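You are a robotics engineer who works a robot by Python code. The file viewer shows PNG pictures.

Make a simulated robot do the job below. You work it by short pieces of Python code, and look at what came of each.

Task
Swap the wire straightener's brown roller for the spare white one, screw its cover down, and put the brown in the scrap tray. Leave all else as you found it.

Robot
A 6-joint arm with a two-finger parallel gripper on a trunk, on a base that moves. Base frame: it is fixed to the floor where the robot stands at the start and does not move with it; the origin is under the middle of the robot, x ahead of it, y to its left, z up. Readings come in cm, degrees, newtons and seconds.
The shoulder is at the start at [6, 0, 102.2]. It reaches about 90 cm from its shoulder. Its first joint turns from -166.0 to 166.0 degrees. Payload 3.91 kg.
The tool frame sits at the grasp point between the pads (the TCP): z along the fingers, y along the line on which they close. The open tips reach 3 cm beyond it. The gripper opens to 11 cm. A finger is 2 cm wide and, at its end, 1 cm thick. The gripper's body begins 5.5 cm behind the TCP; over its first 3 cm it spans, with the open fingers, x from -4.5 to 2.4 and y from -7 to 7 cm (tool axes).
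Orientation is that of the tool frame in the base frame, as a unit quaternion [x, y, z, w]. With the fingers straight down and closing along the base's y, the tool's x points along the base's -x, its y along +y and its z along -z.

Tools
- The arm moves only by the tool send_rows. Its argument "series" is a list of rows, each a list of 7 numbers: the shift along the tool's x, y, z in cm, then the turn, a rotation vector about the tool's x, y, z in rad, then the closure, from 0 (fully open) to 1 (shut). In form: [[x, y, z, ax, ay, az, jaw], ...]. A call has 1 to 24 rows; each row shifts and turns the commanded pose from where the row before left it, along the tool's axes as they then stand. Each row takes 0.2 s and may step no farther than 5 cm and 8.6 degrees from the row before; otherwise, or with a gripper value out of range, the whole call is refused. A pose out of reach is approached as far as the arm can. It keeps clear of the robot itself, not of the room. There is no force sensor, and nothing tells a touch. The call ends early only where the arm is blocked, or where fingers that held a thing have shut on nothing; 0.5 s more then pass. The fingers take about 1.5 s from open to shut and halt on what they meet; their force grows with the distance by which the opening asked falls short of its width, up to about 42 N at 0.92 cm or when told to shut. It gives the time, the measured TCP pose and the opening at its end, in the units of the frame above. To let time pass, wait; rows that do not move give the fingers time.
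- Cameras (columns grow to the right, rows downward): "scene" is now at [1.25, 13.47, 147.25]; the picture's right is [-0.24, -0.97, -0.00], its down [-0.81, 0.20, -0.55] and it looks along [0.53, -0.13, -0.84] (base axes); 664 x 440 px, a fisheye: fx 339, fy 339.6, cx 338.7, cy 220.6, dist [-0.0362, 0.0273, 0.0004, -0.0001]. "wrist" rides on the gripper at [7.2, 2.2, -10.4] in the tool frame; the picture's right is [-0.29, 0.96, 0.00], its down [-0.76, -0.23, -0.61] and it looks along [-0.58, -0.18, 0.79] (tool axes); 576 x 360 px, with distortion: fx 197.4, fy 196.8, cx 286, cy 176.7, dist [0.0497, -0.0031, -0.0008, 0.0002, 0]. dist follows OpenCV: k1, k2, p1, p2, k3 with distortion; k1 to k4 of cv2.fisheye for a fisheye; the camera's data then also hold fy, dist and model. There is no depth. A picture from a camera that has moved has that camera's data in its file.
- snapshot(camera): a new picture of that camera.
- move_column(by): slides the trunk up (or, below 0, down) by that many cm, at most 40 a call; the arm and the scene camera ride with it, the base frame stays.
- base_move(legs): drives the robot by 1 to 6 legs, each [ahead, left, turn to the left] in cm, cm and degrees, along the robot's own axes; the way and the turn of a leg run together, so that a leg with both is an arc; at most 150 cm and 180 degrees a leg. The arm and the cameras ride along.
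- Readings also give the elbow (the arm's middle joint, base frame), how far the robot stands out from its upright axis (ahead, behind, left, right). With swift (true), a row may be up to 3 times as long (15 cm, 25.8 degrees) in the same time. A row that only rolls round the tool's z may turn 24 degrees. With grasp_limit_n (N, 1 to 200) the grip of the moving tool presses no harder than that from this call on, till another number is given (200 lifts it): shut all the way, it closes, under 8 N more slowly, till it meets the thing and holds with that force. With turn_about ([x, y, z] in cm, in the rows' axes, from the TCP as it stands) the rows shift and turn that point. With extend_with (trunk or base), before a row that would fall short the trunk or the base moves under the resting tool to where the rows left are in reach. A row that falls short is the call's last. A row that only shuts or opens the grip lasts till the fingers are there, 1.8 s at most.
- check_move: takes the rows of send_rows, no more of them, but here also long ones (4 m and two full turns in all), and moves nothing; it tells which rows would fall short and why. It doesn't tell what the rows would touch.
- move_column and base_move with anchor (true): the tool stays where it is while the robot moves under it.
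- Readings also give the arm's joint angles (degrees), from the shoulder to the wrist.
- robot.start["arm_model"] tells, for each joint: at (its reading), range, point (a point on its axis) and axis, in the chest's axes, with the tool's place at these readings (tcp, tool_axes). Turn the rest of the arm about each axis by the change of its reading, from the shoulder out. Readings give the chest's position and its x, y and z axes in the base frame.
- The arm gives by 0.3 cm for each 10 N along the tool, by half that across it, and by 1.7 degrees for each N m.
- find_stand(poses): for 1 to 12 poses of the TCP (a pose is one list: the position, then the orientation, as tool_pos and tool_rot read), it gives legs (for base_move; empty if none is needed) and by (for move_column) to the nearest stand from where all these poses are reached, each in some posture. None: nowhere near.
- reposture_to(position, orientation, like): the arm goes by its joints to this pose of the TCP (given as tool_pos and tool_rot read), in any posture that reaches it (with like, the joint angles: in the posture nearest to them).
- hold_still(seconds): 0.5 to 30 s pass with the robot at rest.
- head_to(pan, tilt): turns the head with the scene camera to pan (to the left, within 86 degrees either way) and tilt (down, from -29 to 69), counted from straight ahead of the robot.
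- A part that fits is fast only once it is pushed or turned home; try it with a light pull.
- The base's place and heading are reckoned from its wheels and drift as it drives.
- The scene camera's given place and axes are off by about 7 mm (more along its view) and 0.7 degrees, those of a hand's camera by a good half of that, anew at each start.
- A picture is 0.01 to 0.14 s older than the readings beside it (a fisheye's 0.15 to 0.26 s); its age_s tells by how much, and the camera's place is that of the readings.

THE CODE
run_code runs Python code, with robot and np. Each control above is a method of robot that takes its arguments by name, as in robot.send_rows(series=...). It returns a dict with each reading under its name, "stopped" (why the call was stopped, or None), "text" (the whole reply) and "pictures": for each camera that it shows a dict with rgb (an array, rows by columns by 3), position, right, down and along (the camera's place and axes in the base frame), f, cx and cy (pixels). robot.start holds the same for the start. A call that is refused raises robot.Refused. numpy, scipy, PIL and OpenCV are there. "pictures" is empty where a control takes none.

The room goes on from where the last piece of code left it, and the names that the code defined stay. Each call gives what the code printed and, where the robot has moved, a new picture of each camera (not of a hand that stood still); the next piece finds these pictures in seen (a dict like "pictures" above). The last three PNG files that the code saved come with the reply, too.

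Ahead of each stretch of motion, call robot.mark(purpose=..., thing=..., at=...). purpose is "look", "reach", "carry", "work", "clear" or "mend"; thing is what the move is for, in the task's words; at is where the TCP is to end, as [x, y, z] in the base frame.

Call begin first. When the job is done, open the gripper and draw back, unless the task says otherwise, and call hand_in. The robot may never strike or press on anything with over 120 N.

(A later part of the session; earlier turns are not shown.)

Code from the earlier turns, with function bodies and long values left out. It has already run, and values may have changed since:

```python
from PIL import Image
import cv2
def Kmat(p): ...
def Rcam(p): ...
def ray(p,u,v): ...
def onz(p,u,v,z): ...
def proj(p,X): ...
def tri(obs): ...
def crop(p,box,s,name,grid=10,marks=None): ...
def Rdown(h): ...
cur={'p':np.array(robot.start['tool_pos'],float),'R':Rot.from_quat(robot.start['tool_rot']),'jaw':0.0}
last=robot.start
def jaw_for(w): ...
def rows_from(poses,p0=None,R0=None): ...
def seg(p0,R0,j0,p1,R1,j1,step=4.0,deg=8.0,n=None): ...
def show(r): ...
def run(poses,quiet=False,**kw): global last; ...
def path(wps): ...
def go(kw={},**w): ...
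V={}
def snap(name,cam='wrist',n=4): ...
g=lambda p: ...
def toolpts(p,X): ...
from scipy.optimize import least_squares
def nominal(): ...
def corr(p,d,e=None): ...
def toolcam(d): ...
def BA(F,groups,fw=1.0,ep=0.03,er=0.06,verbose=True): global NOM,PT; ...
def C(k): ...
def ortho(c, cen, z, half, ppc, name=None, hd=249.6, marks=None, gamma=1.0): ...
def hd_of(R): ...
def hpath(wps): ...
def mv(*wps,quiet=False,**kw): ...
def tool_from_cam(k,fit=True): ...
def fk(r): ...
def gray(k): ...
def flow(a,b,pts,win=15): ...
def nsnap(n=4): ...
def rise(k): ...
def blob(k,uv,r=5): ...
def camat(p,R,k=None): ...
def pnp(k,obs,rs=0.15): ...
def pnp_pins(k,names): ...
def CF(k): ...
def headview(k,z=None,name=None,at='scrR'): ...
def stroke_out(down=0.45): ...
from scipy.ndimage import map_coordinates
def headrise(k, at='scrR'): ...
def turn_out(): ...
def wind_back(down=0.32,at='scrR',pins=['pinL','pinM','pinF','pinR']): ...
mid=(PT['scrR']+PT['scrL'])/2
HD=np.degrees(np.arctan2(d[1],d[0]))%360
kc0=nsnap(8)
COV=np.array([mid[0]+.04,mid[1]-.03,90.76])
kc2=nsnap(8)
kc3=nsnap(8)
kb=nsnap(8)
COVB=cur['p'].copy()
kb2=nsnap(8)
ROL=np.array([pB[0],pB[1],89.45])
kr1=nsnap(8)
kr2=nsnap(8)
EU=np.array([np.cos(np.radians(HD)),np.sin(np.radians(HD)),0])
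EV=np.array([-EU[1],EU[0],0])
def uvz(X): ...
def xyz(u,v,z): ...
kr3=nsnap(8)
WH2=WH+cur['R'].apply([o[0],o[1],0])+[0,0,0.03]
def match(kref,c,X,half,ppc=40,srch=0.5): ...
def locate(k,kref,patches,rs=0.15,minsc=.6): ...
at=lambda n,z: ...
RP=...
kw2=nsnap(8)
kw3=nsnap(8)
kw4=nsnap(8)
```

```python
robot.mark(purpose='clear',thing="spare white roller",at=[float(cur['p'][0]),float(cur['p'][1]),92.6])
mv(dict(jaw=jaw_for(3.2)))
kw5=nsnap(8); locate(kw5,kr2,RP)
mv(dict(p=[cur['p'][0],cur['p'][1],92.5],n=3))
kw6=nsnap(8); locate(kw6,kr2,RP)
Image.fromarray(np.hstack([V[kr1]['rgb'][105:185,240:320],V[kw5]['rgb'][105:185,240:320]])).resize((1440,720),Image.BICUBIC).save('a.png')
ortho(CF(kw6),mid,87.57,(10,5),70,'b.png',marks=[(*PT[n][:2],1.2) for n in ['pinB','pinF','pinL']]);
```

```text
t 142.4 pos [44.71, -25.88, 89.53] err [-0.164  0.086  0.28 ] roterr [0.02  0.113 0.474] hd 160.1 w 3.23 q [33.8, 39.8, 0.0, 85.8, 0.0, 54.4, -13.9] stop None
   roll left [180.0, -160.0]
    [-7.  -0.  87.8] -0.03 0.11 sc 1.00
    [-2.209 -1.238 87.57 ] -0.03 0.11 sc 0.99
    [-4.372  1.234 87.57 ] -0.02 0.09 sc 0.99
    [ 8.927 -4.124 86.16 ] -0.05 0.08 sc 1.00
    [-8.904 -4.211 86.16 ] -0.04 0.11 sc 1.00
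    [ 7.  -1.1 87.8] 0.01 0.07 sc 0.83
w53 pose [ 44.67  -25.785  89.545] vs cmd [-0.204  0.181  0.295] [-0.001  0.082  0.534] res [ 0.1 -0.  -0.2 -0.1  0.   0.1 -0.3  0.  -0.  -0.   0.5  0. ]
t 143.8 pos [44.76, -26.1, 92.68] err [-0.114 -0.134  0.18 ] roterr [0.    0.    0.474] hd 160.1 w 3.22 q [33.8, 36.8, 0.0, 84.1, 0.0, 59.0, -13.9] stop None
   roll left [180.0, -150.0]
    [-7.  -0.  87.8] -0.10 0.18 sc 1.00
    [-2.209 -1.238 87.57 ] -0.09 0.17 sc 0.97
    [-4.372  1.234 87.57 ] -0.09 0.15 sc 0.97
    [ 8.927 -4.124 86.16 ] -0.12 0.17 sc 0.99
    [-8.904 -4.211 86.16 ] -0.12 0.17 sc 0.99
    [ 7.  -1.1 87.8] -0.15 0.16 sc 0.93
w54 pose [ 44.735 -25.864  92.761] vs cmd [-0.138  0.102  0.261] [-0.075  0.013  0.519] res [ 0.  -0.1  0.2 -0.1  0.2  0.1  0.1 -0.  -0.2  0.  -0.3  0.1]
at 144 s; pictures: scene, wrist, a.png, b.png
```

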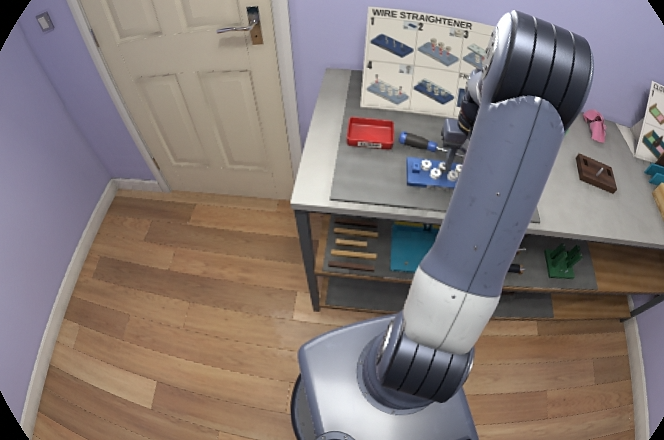

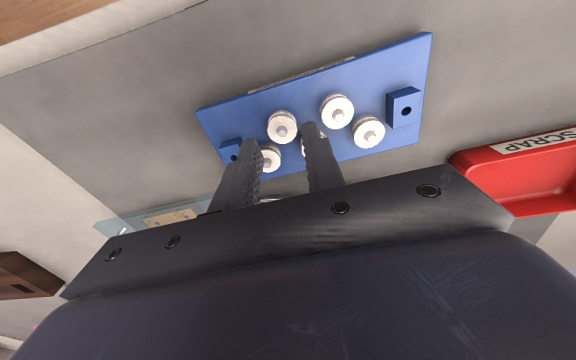

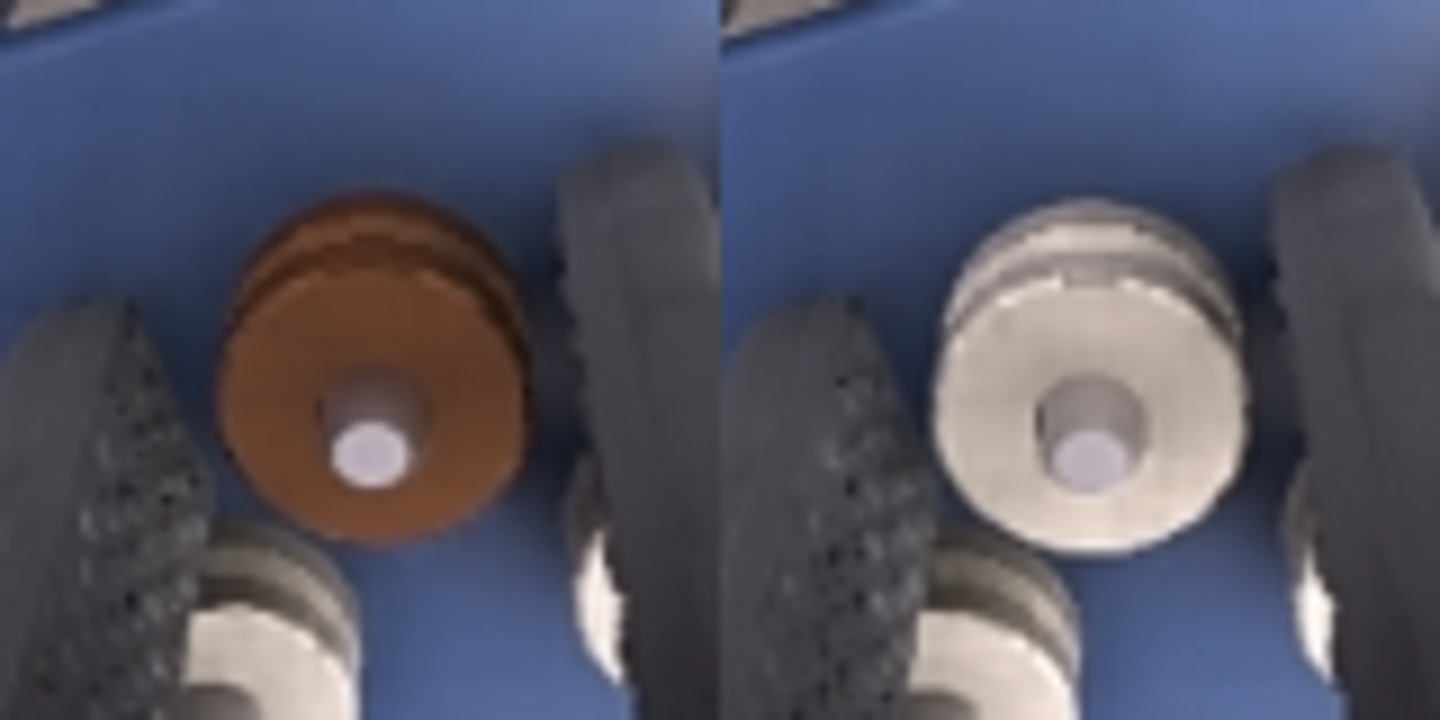

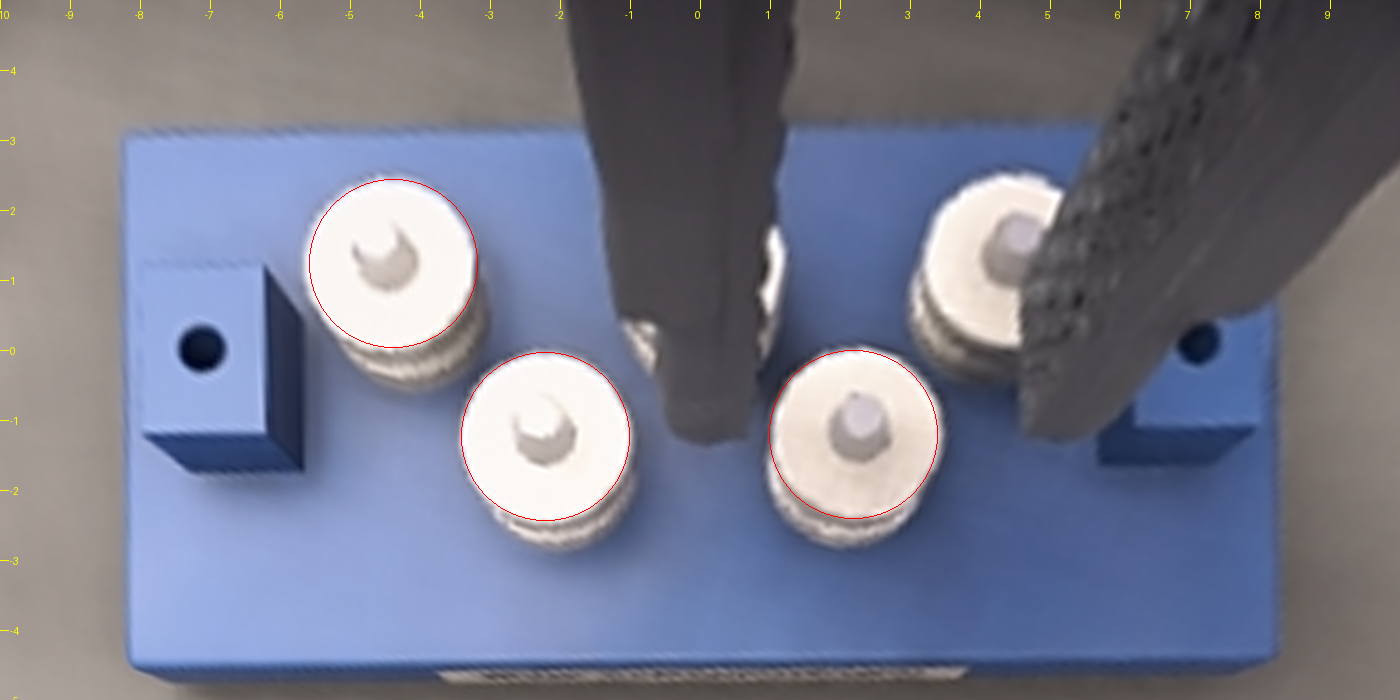

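```python
robot.mark(purpose='reach',thing="cover",at=list(map(float,COVB)))
mv(dict(p=[COVB[0],COVB[1],92.4],h=HD,jaw=jaw_for(6.6)),dict(p=COVB+[0,0,0.05],n=4))
kb3=nsnap(8)
print(flow(kb2,kb3,[(233,21),(234,87),(288,112),(262,153),(85,180)],21).T)
print(flow(kb,kb3,[(235,21),(236,86),(288,111),(263,152),(305,168)],21).T)
crop(V[kb3],(170,0,390,200),4,'a.png');crop(V[kb],(170,0,390,200),4,'b.png')
```

```text
t 147.3 pos [46.82, -44.5, 88.77] err [ 0.155  0.039 -0.06 ] roterr [ 0.123  0.225 -0.219] hd 249.4 w 6.6 q [47.5, 59.0, 0.0, 50.4, 0.0, 70.8, -117.0] stop None
   roll left [290.0, -50.0]
[[ 0.971  1.203  1.042  1.036  2.186]
 [-0.583 -0.555 -1.082 -0.861  0.495]]
[[-1.834 -0.942 -0.12  -0.536  0.67 ]
 [-1.232  0.305  0.474  0.85   0.07 ]]
at 147 s; pictures: scene, wrist, a.png, b.png
```

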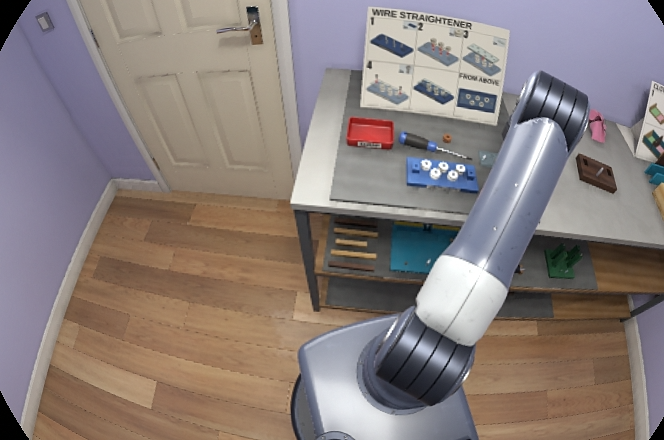

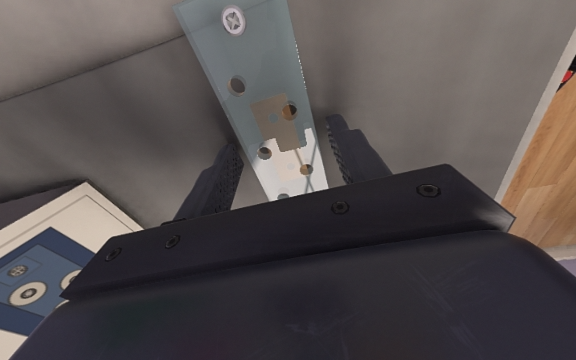

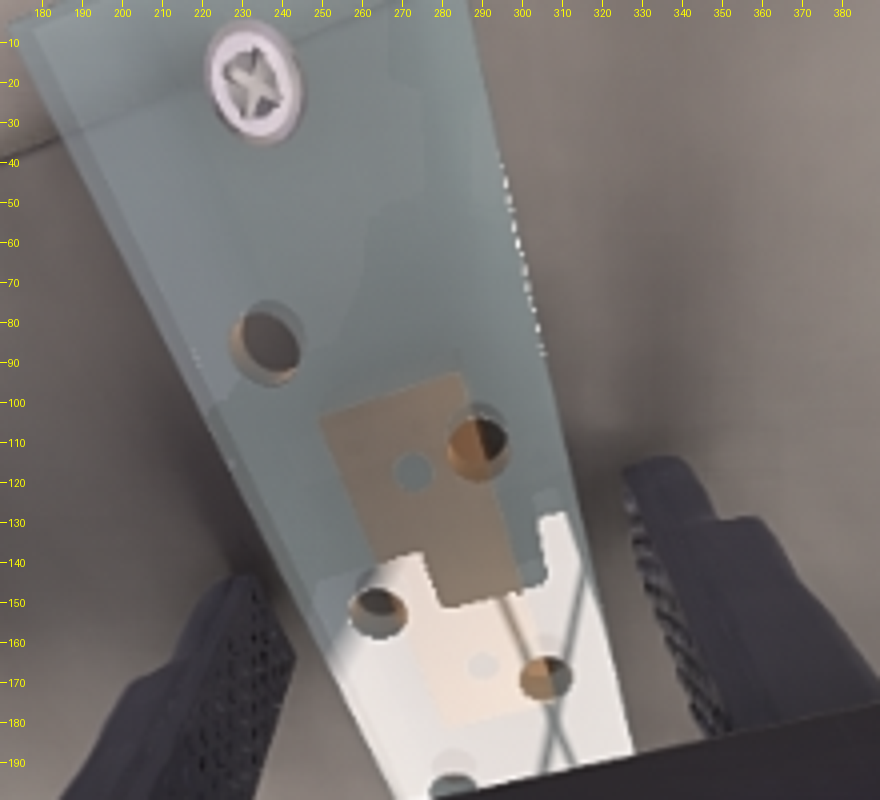

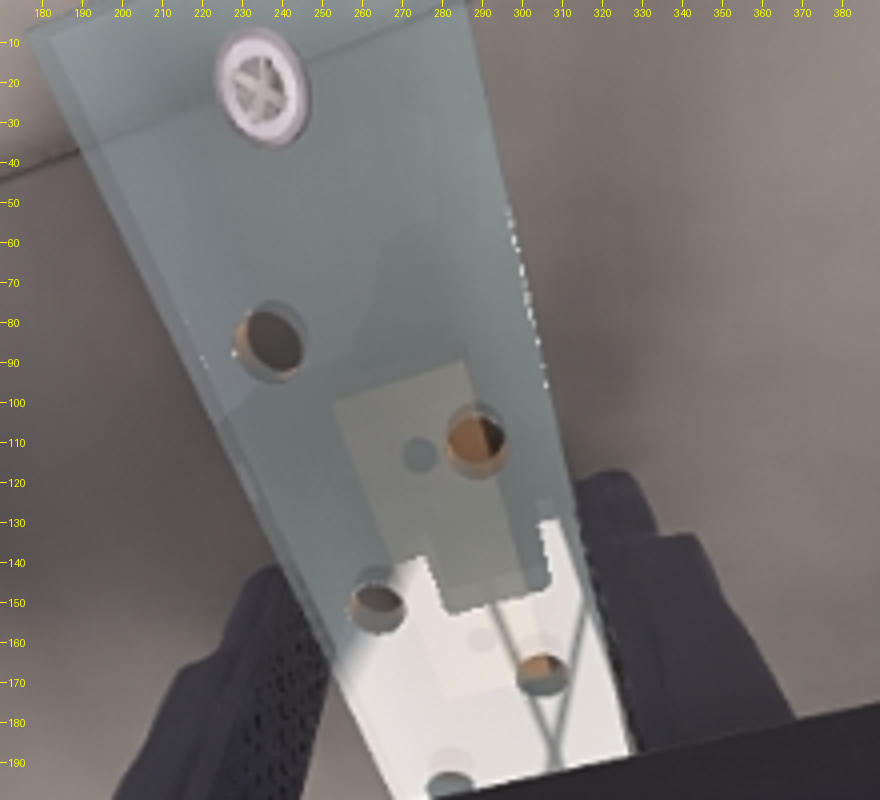

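```python
mv(dict(jaw=1.0),grasp_limit_n=20)
robot.mark(purpose='carry',thing="cover (onto the straightener)",at=list(map(float,COV)))
mv(dict(p=COVB+[0,0,1.2],n=2))
kb4=nsnap(8)
assert last['grip_width']>4.7
print(flow(kb,kb4,[(235,21),(236,86),(288,111),(263,152),(305,168)],21).T)
mv(dict(p=[COVB[0],COVB[1],92.3],n=1),dict(p=[COVB[0],COVB[1]+2.5,94],n=1),dict(p=COV+[0,0,3.2],step=3),dict(p=COV+[0,0,1.4],n=3))
kc4=nsnap(8)
print(flow(kb4,kc4,[(235,21),(180,10)],21).T)
crop(V[kc4],(170,0,390,200),5,'a.png',marks=proj(C(kc4),list(PT.values())))
crop(V[kb4],(170,0,390,200),5,'b.png')
crop(snap('sc3','scene'),(395,140,470,200),12,'c.png')
```

```text
t 149.2 pos [46.83, -44.51, 88.75] err [ 0.165  0.029 -0.08 ] roterr [ 0.159 -0.029  0.447] hd 250.0 w 4.91 q [47.6, 59.0, 0.0, 50.5, 0.2, 70.7, -117.6] stop None
   roll left [290.0, -50.0]
t 150.0 pos [46.79, -44.36, 90.05] err [0.125 0.179 0.07 ] roterr [ 0.319 -0.057  0.447] hd 250.0 w 4.91 q [47.6, 58.1, 0.0, 50.1, 0.2, 72.0, -117.6] stop None
   roll left [290.0, -50.0]
[[-1.081 -1.135  0.188 -0.777 -0.662]
 [-0.06   1.159  1.464  1.415  1.203]]
t 152.4 pos [46.62, -24.12, 92.27] err [-0.078  0.095  0.11 ] roterr [0.094 0.065 0.353] hd 250.0 w 4.91 q [30.7, 37.9, 0.0, 83.2, 0.1, 58.9, -100.7] stop None
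   roll left [270.0, -70.0]
[[ -0.288 -36.149]
 [ -0.083 -34.192]]
at 152 s; pictures: scene, wrist, a.png, b.png, c.png
```

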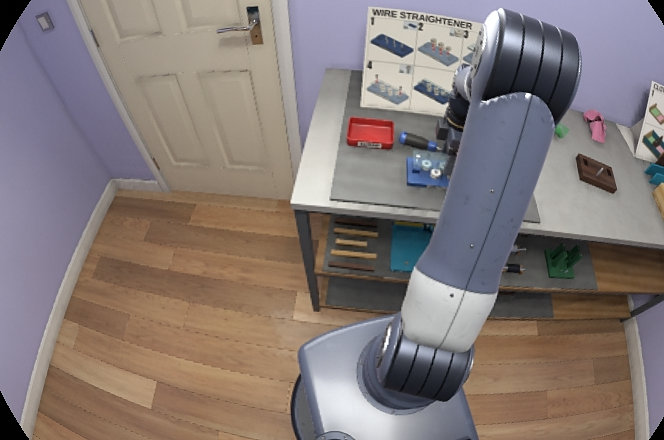

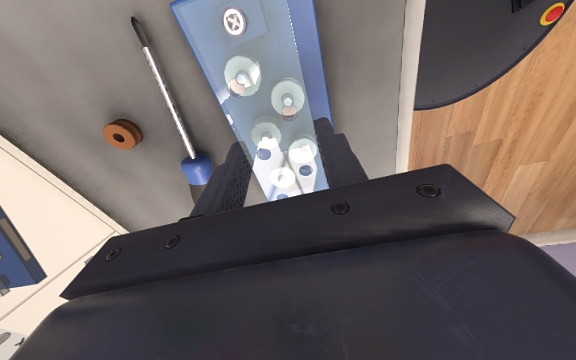

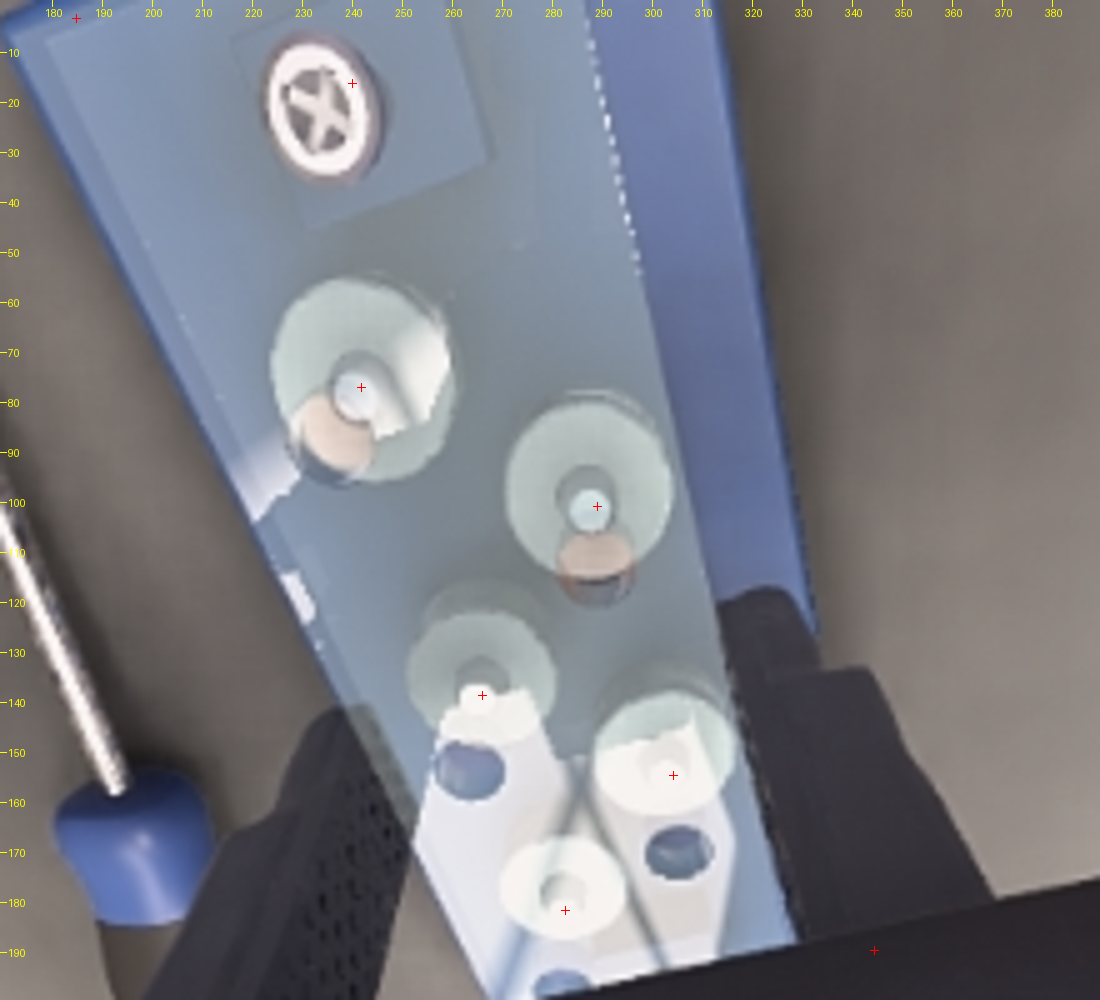

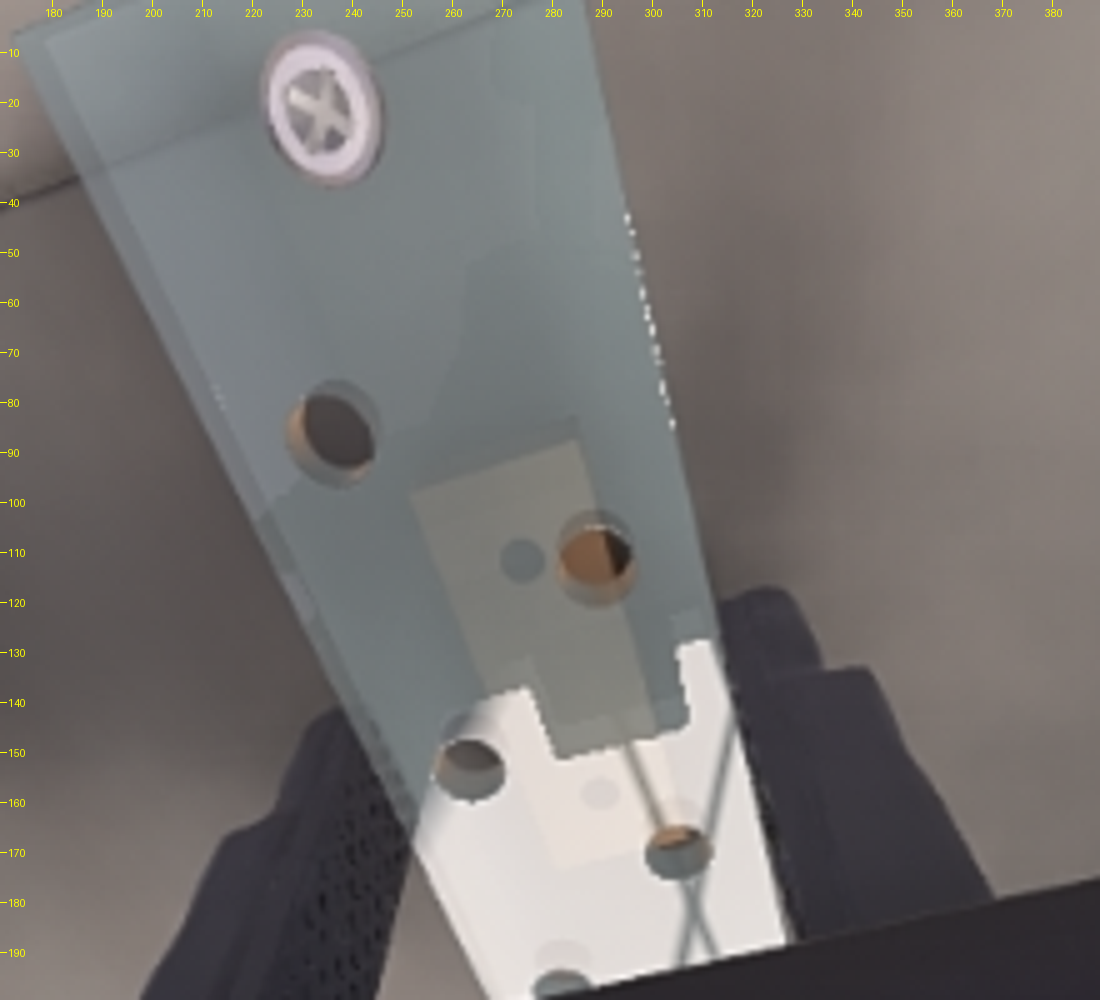

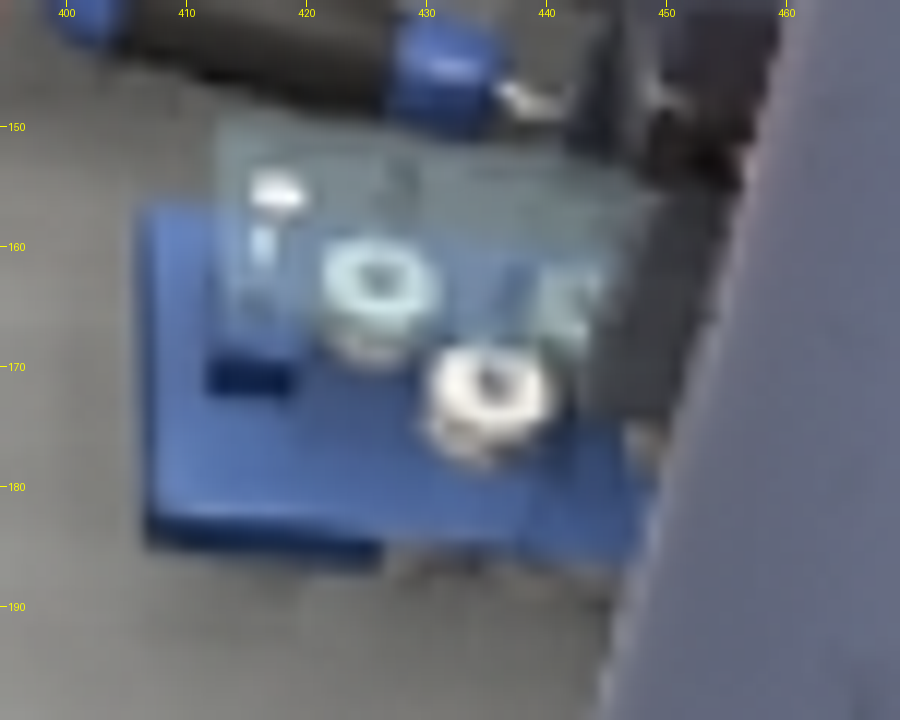

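```python
def circ(k,c,X,r,w=.25,sign=-1,arc=(0,360),ch=0):
    # fit a circle's centre from radial edges on the plane of X
    X=np.array(X,float); img=V[k]['rgb'][...,ch].astype(float); an=np.radians(np.arange(arc[0],arc[1],5)); rr=np.arange(r-w,r+w,.01); pts=[]
    for a in an:
        d=np.cos(a)*EU+np.sin(a)*EV; uv=proj(c,X+rr[:,None]*d); pr=map_coordinates(img,[uv[:,1],uv[:,0]],order=3); gq=sign*np.gradient(pr); i=gq.argmax()
        if 1<i<len(rr)-2: pts.append(rr[i]*np.array([np.cos(a),np.sin(a)]))
    pts=np.array(pts); s=least_squares(lambda x:np.append(np.linalg.norm(pts-x[:2],axis=1)-x[2],.3*(x[2]-r)),[0,0,r],loss='cauchy',f_scale=.02)
    return X+s.x[0]*EU+s.x[1]*EV,s.x,np.median(np.abs(s.fun))
def loc_rollers(k,names=('pinR','pinF','pinL','pinM'),pins=('pinR','pinB')):
    V[k].pop('fit',None)
    for it in range(2):
        c=CF(k); obs=[]
        for n in names:
            X,x,e=circ(k,c,at(n,87.6),1.2); obs.append((at(n,87.6),*proj(c,X)[0]))
            if it: print('  ',n,x,round(e,3))
        for n in pins:
            X,x,e=circ(k,c,PT[n],.27,.17); obs.append((n,*proj(c,X)[0]))
            if it: print('  pin',n,x,round(e,3))
        p,R=pnp(k,obs)
    return p,R
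p2,R2=loc_rollers(kc2);p3,R3=loc_rollers(kc3);p4,R4=loc_rollers(kc4,('pinR','pinF','pinL','pinM','pinB'))
mk=[(*PT[n][:2],.47) for n in ['pinB','pinF','pinL','pinR','pinM']]
ortho(CF(kc3),mid,p3[2]-(p2[2]-88.59),(8.6,3),90,'a.png',marks=mk);ortho(CF(kc4),mid,p4[2]-(p2[2]-88.59)+.17,(8.6,3),90,'b.png',marks=mk);
```

```text
w38 pose [ 46.565 -24.168  90.807] vs cmd [-0.133  0.047  0.047] [ 0.01  -0.073  0.344] res [-0.  -0.  -0.   1.7 -0.6 -0.4  0.4 -0.2  0.1 -0.3 -0.1  0.2]
   pinR [-0.003  0.002  1.185] 0.009
   pinF [-0.013  0.021  1.194] 0.026
   pinL [-0.055 -0.035  1.209] 0.015
   pinM [-0.012  0.034  1.196] 0.025
  pin pinR [-0.01   0.012  0.27 ] 0.004
  pin pinB [ 0.015 -0.008  0.276] 0.003
w38 pose [ 46.564 -24.163  90.773] vs cmd [-0.134  0.052  0.013] [-0.02  -0.085  0.44 ] res [-0.  -0.1  0.2  0.1 -0.7 -0.1  0.3 -0.1  0.1 -0.2 -0.   0.4]
w39 pose [ 46.661 -24.194  91.736] vs cmd [-0.037  0.021  0.076] [-0.059 -0.052  0.262] res [ 0.  -0.1  0.1  0.1 -0.3 -0.2 -0.2 -0.   0.  -0.2  0.2  0.4]
   pinR [-0.002  0.008  1.18 ] 0.013
   pinF [0.012 0.007 1.175] 0.015
   pinL [-0.027 -0.024  1.182] 0.015
   pinM [-0.007 -0.013  1.169] 0.019
  pin pinR [-0.006  0.004  0.263] 0.005
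  pin pinB [0.029 0.004 0.273] 0.005
w39 pose [ 46.662 -24.193  91.736] vs cmd [-0.036  0.022  0.076] [-0.055 -0.052  0.257] res [ 0.1 -0.1  0.1  0.1 -0.3 -0.2 -0.2 -0.1  0.  -0.1  0.2  0.4]
w57 pose [ 46.646 -24.085  92.299] vs cmd [-0.052  0.13   0.139] [0.08  0.105 0.196] res [-0.  -0.2  0.   0.2 -0.2 -0.2 -0.2 -0.4  0.3  0.6 -0.  -0.3  0.   0.4]
   pinR [-0.011  0.004  1.18 ] 0.013
   pinF [ 0.017 -0.001  1.19 ] 0.022
   pinL [-0.021 -0.013  1.191] 0.014
   pinM [-0.037 -0.001  1.172] 0.02
   pinB [0.045 0.004 1.18 ] 0.009
  pin pinR [-0.014  0.004  0.272] 0.005
  pin pinB [ 0.023 -0.008  0.272] 0.005
w57 pose [ 46.647 -24.086  92.3  ] vs cmd [-0.051  0.129  0.14 ] [0.08  0.105 0.197] res [ 0.  -0.2  0.1  0.2 -0.2 -0.2 -0.2 -0.4  0.3  0.6 -0.  -0.3  0.   0.4]
at 152 s; pictures: a.png, b.png
```

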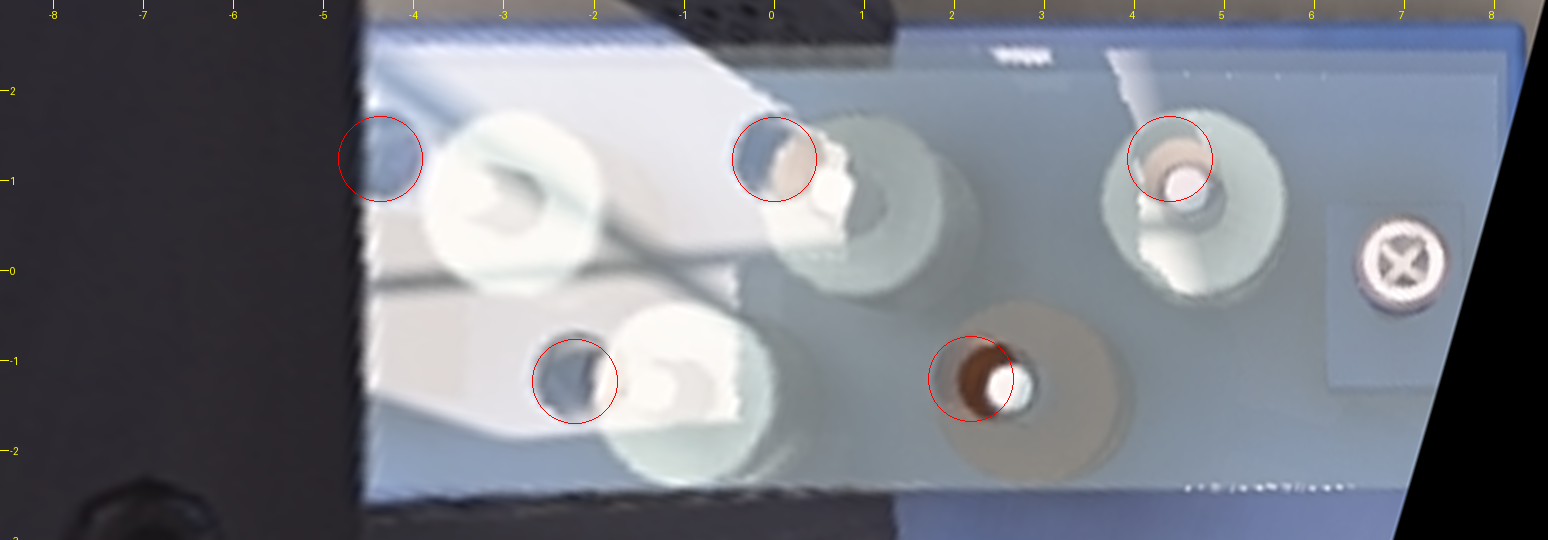

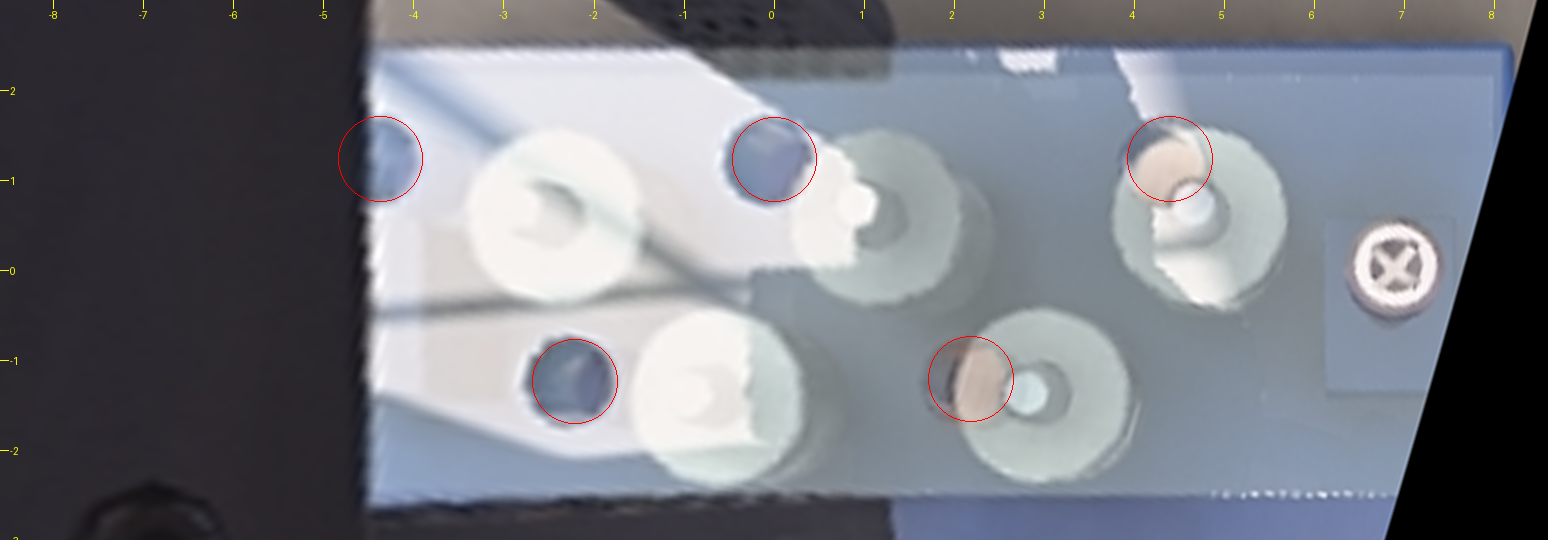

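```python
q=cur['p']+0.08*EU+0.02*EV
mv(dict(p=q+[0,0,-0.4],n=2),dict(p=[q[0],q[1],90.42],n=6))
kc5=nsnap(8); p5,R5=loc_rollers(kc5,('pinR','pinF','pinL','pinM','pinB'))
crop(V[kc5],(170,0,390,200),5,'a.png')
crop(snap('sc4','scene'),(395,140,470,200),12,'c.png')
```

```text
t 154.9 pos [46.66, -24.22, 90.61] err [-0.029  0.077  0.19 ] roterr [ 0.065 -0.094  0.447] hd 250.0 w 4.91 q [30.8, 39.7, 0.0, 83.7, 0.2, 56.6, -100.9] stop None
   roll left [270.0, -70.0]
w58 pose [ 46.696 -24.184  90.482] vs cmd [0.006 0.113 0.062] [ 0.056 -0.034  0.073] res [-0.1 -0.2 -0.2 -0.  -0.6 -0.2  0.1 -0.2  0.5  0.8 -0.  -0.3  0.2  0.3]
   pinR [-0.011 -0.002  1.18 ] 0.01
   pinF [-0.009 -0.014  1.188] 0.032
   pinL [-0.029 -0.039  1.205] 0.019
   pinM [-0.015  0.02   1.167] 0.026
   pinB [0.056 0.016 1.18 ] 0.012
  pin pinR [-0.017  0.003  0.271] 0.004
  pin pinB [0.023 0.006 0.271] 0.004
w58 pose [ 46.693 -24.185  90.485] vs cmd [0.004 0.112 0.065] [ 0.06  -0.033  0.086] res [-0.1 -0.2 -0.2 -0.  -0.6 -0.2  0.2 -0.2  0.5  0.8 -0.1 -0.3  0.2  0.4]
at 155 s; pictures: scene, wrist, a.png, c.png
```

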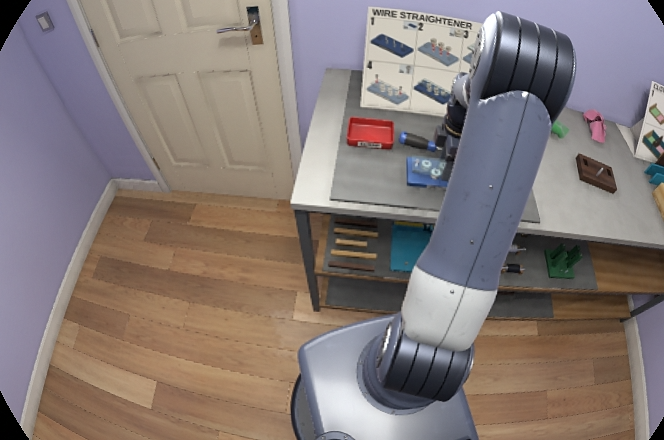

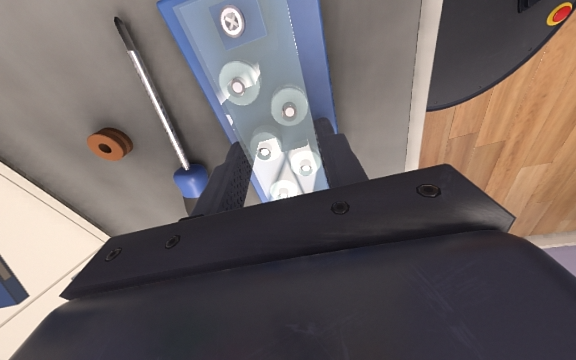

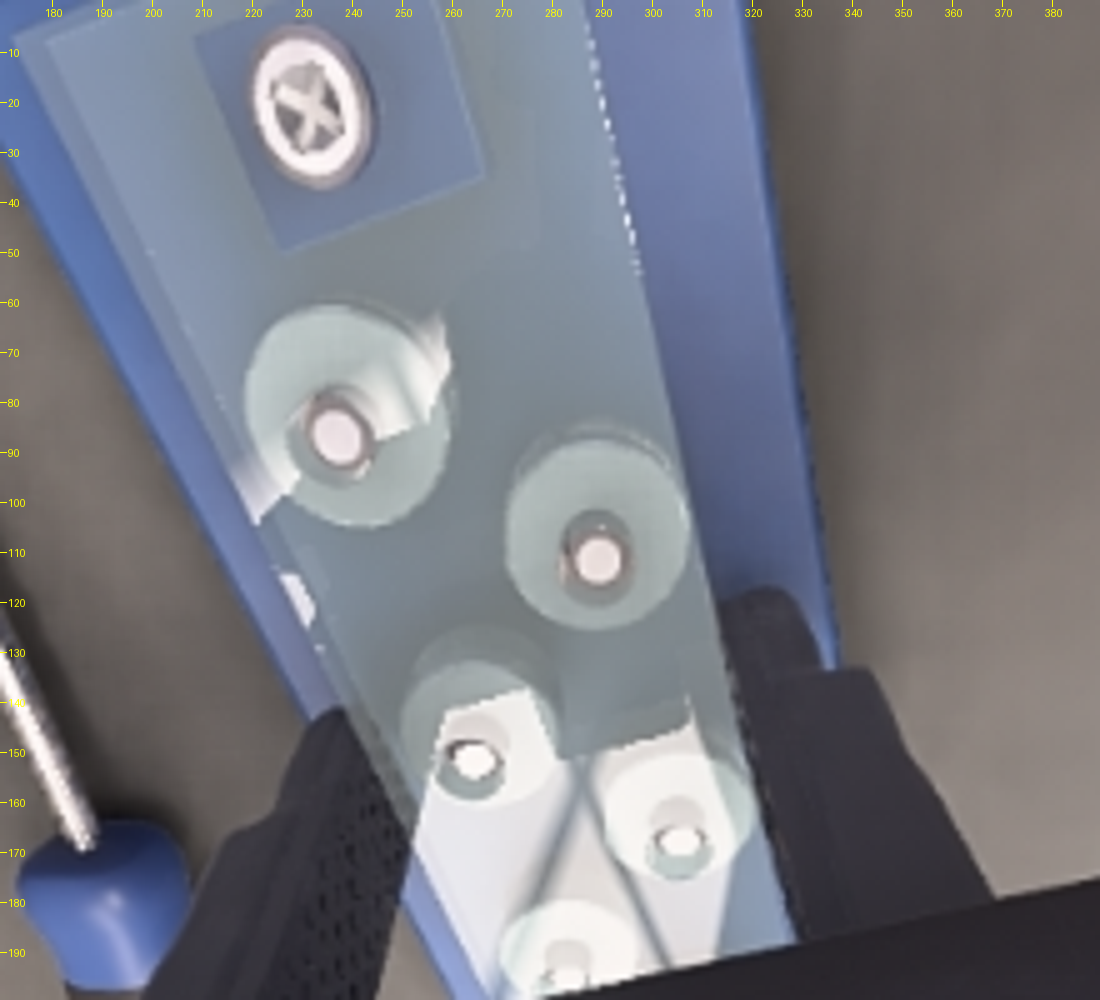

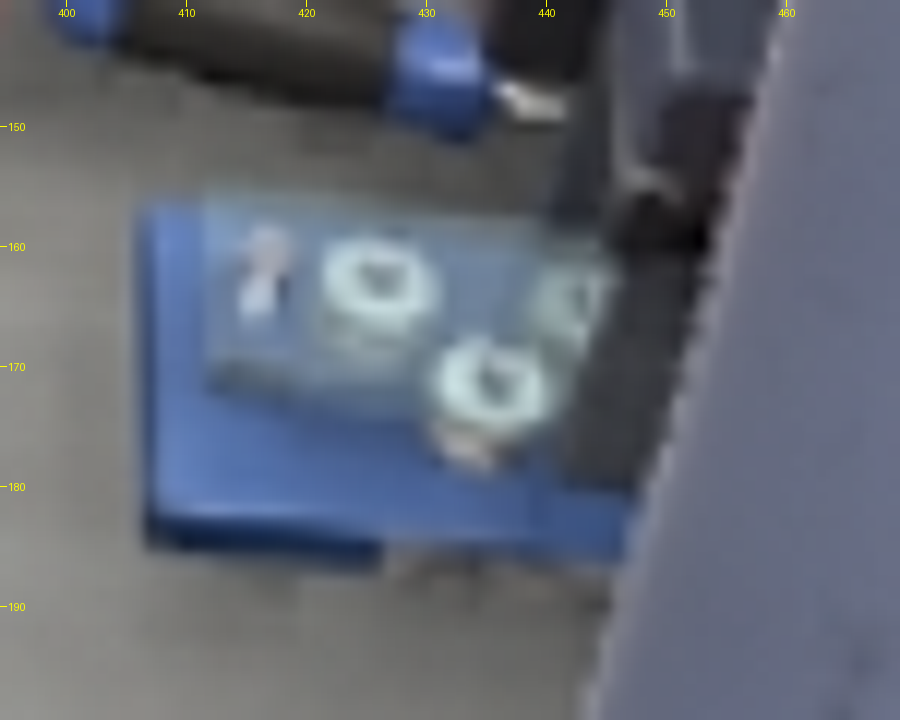

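```python
robot.mark(purpose='clear',thing="cover",at=[float(cur['p'][0]),float(cur['p'][1]),93.4])
mv(dict(jaw=jaw_for(6.4)),dict(p=[cur['p'][0],cur['p'][1],93.3],n=3))
kc6=nsnap(8); pnp_pins(kc6,['pinR','pinB','pinM'])
Image.fromarray(np.vstack([ortho(CF(k),mid,88.25,(9,3.2),80) for k in (kc0,kc6)])).save('a.png')
sR=PT['scrR']
robot.mark(purpose='reach',thing="right cover screw",at=[float(sR[0]),float(sR[1]),92.0])
mv(dict(p=[sR[0],sR[1],93.6],h=307,jaw=jaw_for(2.4)))
k=nsnap(8); ks0=k
c=C(k); print(proj(c,[PT['pinM'],PT['pinL']]))
Image.fromarray(np.hstack([V[q]['rgb'][100:190,235:335] for q in ('w26',k)])).resize((1400,630),Image.BICUBIC).save('b.png')
print(flow('w26',k,[(281,134),(260,66),(328,133),(267,99),(226,166),(207,194)]).T)
```

```text
t 156.4 pos [46.58, -24.29, 93.46] err [-0.109  0.007  0.16 ] roterr [ 0.065 -0.094  0.447] hd 250.0 w 6.42 q [30.9, 36.9, 0.0, 82.6, 0.1, 60.5, -101.0] stop None
   roll left [270.0, -70.0]
w59 pose [ 46.558 -24.261  93.434] vs cmd [-0.132  0.036  0.134] [ 0.06  -0.091  0.318] res [ 0.3 -0.3  0.2  0.4 -0.8 -0. ]
t 158.4 pos [44.21, -30.78, 93.6] err [-0.009 -0.034  0.   ] roterr [0.051 0.103 0.28 ] hd 307.3 w 2.77 q [38.9, 39.0, 0.0, 78.4, 0.0, 62.6, -166.1] stop None
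   roll left [330.0, 0.0]
[[224.082 173.224]
 [202.491 198.475]]
[[ 1.085  0.802  0.818  1.345 -2.507  0.234]
 [ 0.166 -0.054  0.035 -0.261 -0.056 -0.006]]
at 158 s; pictures: scene, wrist, a.png, b.png
```

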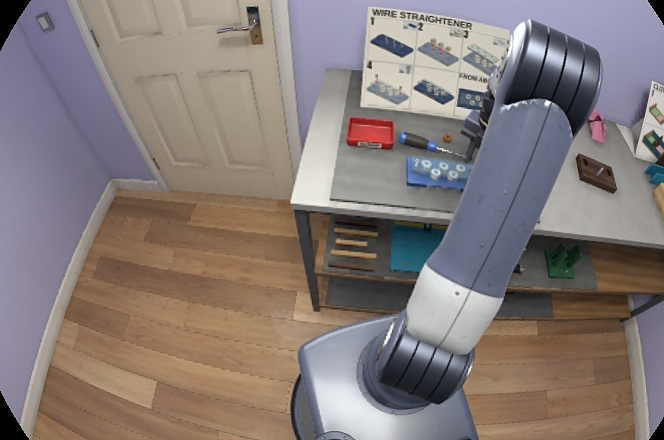

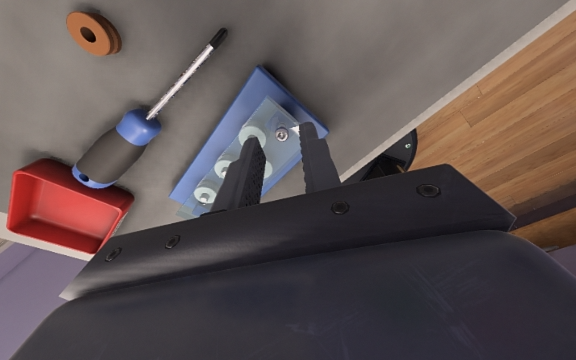

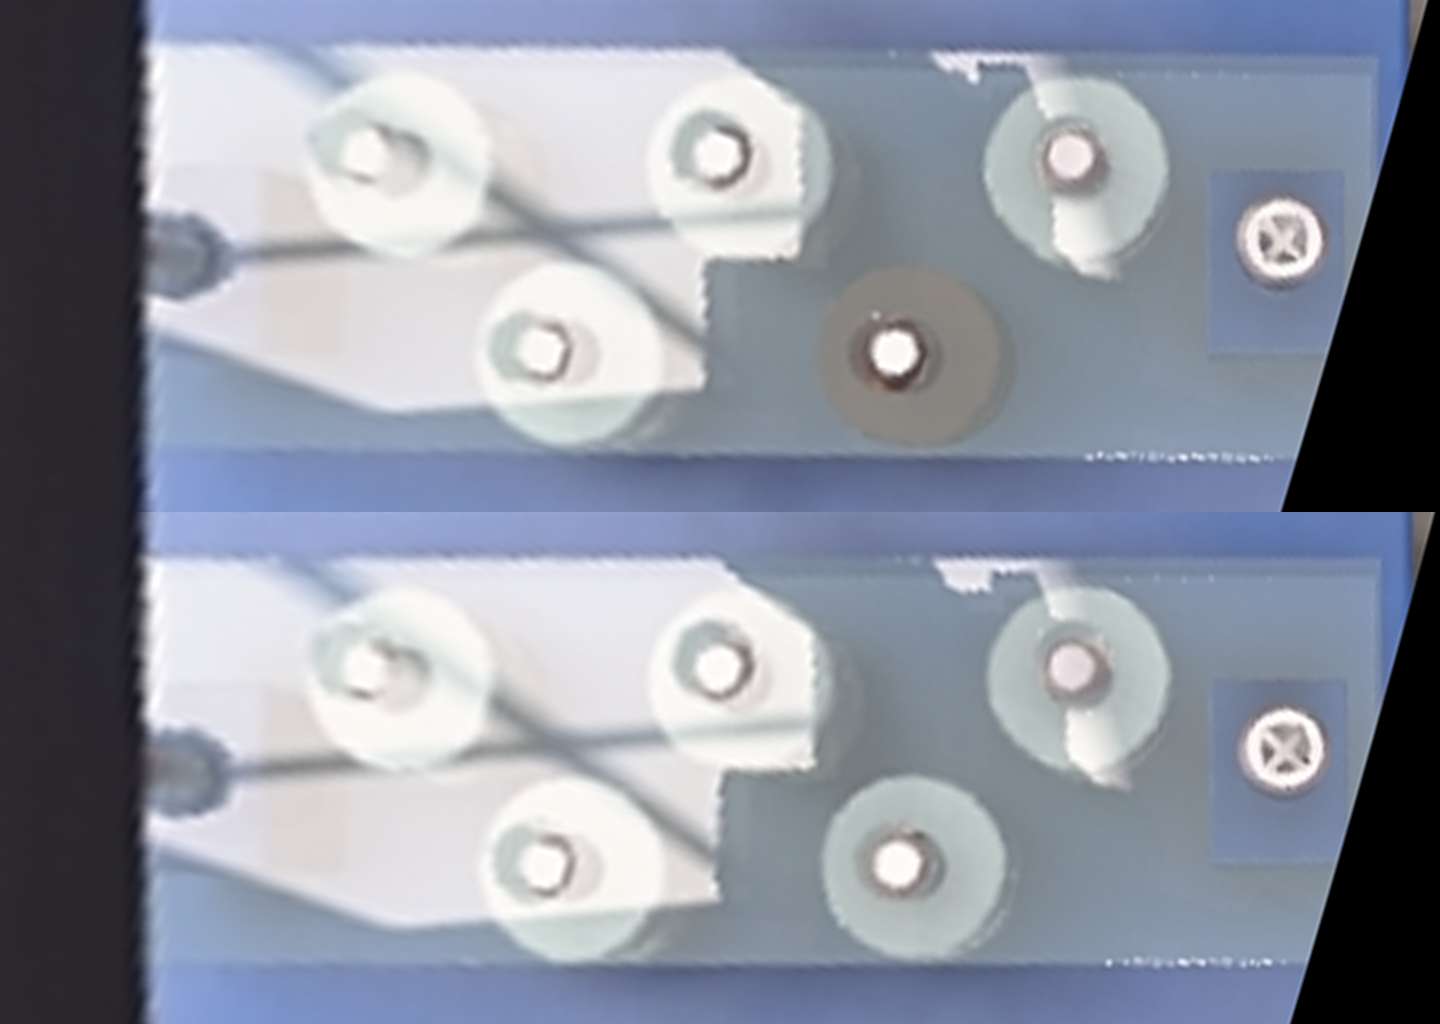

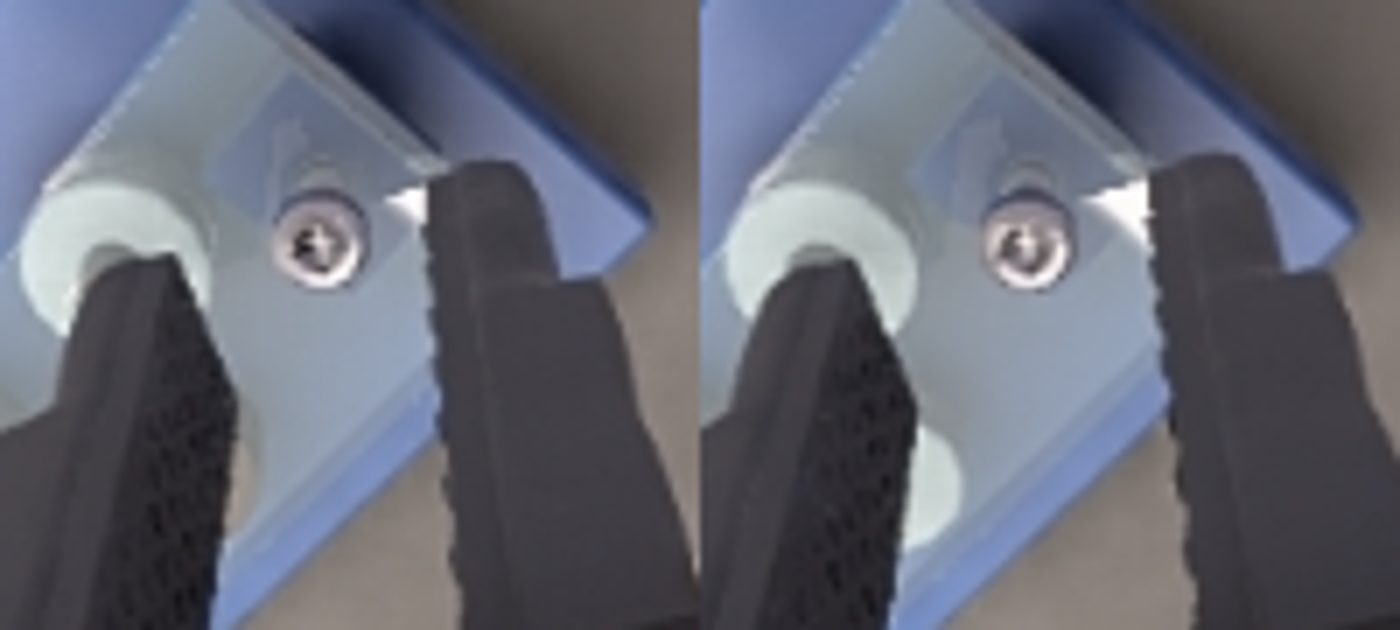

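```python
RPINS=['pinL','pinM','pinF','pinR']
mv(dict(p=[sR[0],sR[1]-.01,91.95],n=3,jaw=jaw_for(2.2)))
k=nsnap()
robot.mark(purpose='work',thing="right cover screw (screw down)",at=[float(sR[0]),float(sR[1]),91.65])
mv(dict(jaw=1.0),dict(p=cur['p']+[0,0,-0.2],h=299),dict(h=-18),grasp_limit_n=200)
kg=nsnap()
mv(dict(jaw=jaw_for(2.2)))
kR=[nsnap(8)]; pnp_pins(kR[-1],RPINS); print(headrise(kR[-1]))
Image.fromarray(np.hstack([V[q]['rgb'][110:180,245:315] for q in (k,kg,kR[-1])])).resize((1470,490),Image.BICUBIC).save('b.png')
Image.fromarray(np.hstack([headview(k) for k in ['w5','w16','w19','w21']+kR])).save('c.png')
```

```text
t 159.5 pos [44.26, -30.85, 92.0] err [ 0.041 -0.094  0.05 ] roterr [0.051 0.103 0.28 ] hd 307.3 w 2.19 q [38.9, 40.5, 0.0, 79.2, 0.0, 60.4, -166.2] stop None
   roll left [330.0, 0.0]
t 163.6 pos [44.17, -30.71, 91.78] err [-0.049  0.046  0.03 ] roterr [-0.357 -0.059 -0.058] hd 341.9 w 0.95 q [38.7, 40.5, 0.0, 79.5, -0.3, 59.8, 159.5] stop None
   roll left [10.0, -330.0]
t 164.1 pos [44.29, -30.73, 91.8] err [0.071 0.026 0.05 ] roterr [ 0.208 -0.149  0.281] hd 342.3 w 2.24 q [38.9, 40.6, 0.0, 79.5, 0.2, 60.0, 158.7] stop None
   roll left [10.0, -330.0]
w63 pose [ 44.252 -30.678  91.757] vs cmd [0.033 0.078 0.007] [ 0.147 -0.069  0.126] res [ 0.1 -0.5 -0.1  0.2 -0.2 -0.2  0.2  0.3]
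(np.float64(-0.568), np.float64(1.672), np.float64(0.396))
at 164 s; pictures: scene, wrist, b.png, c.png
```

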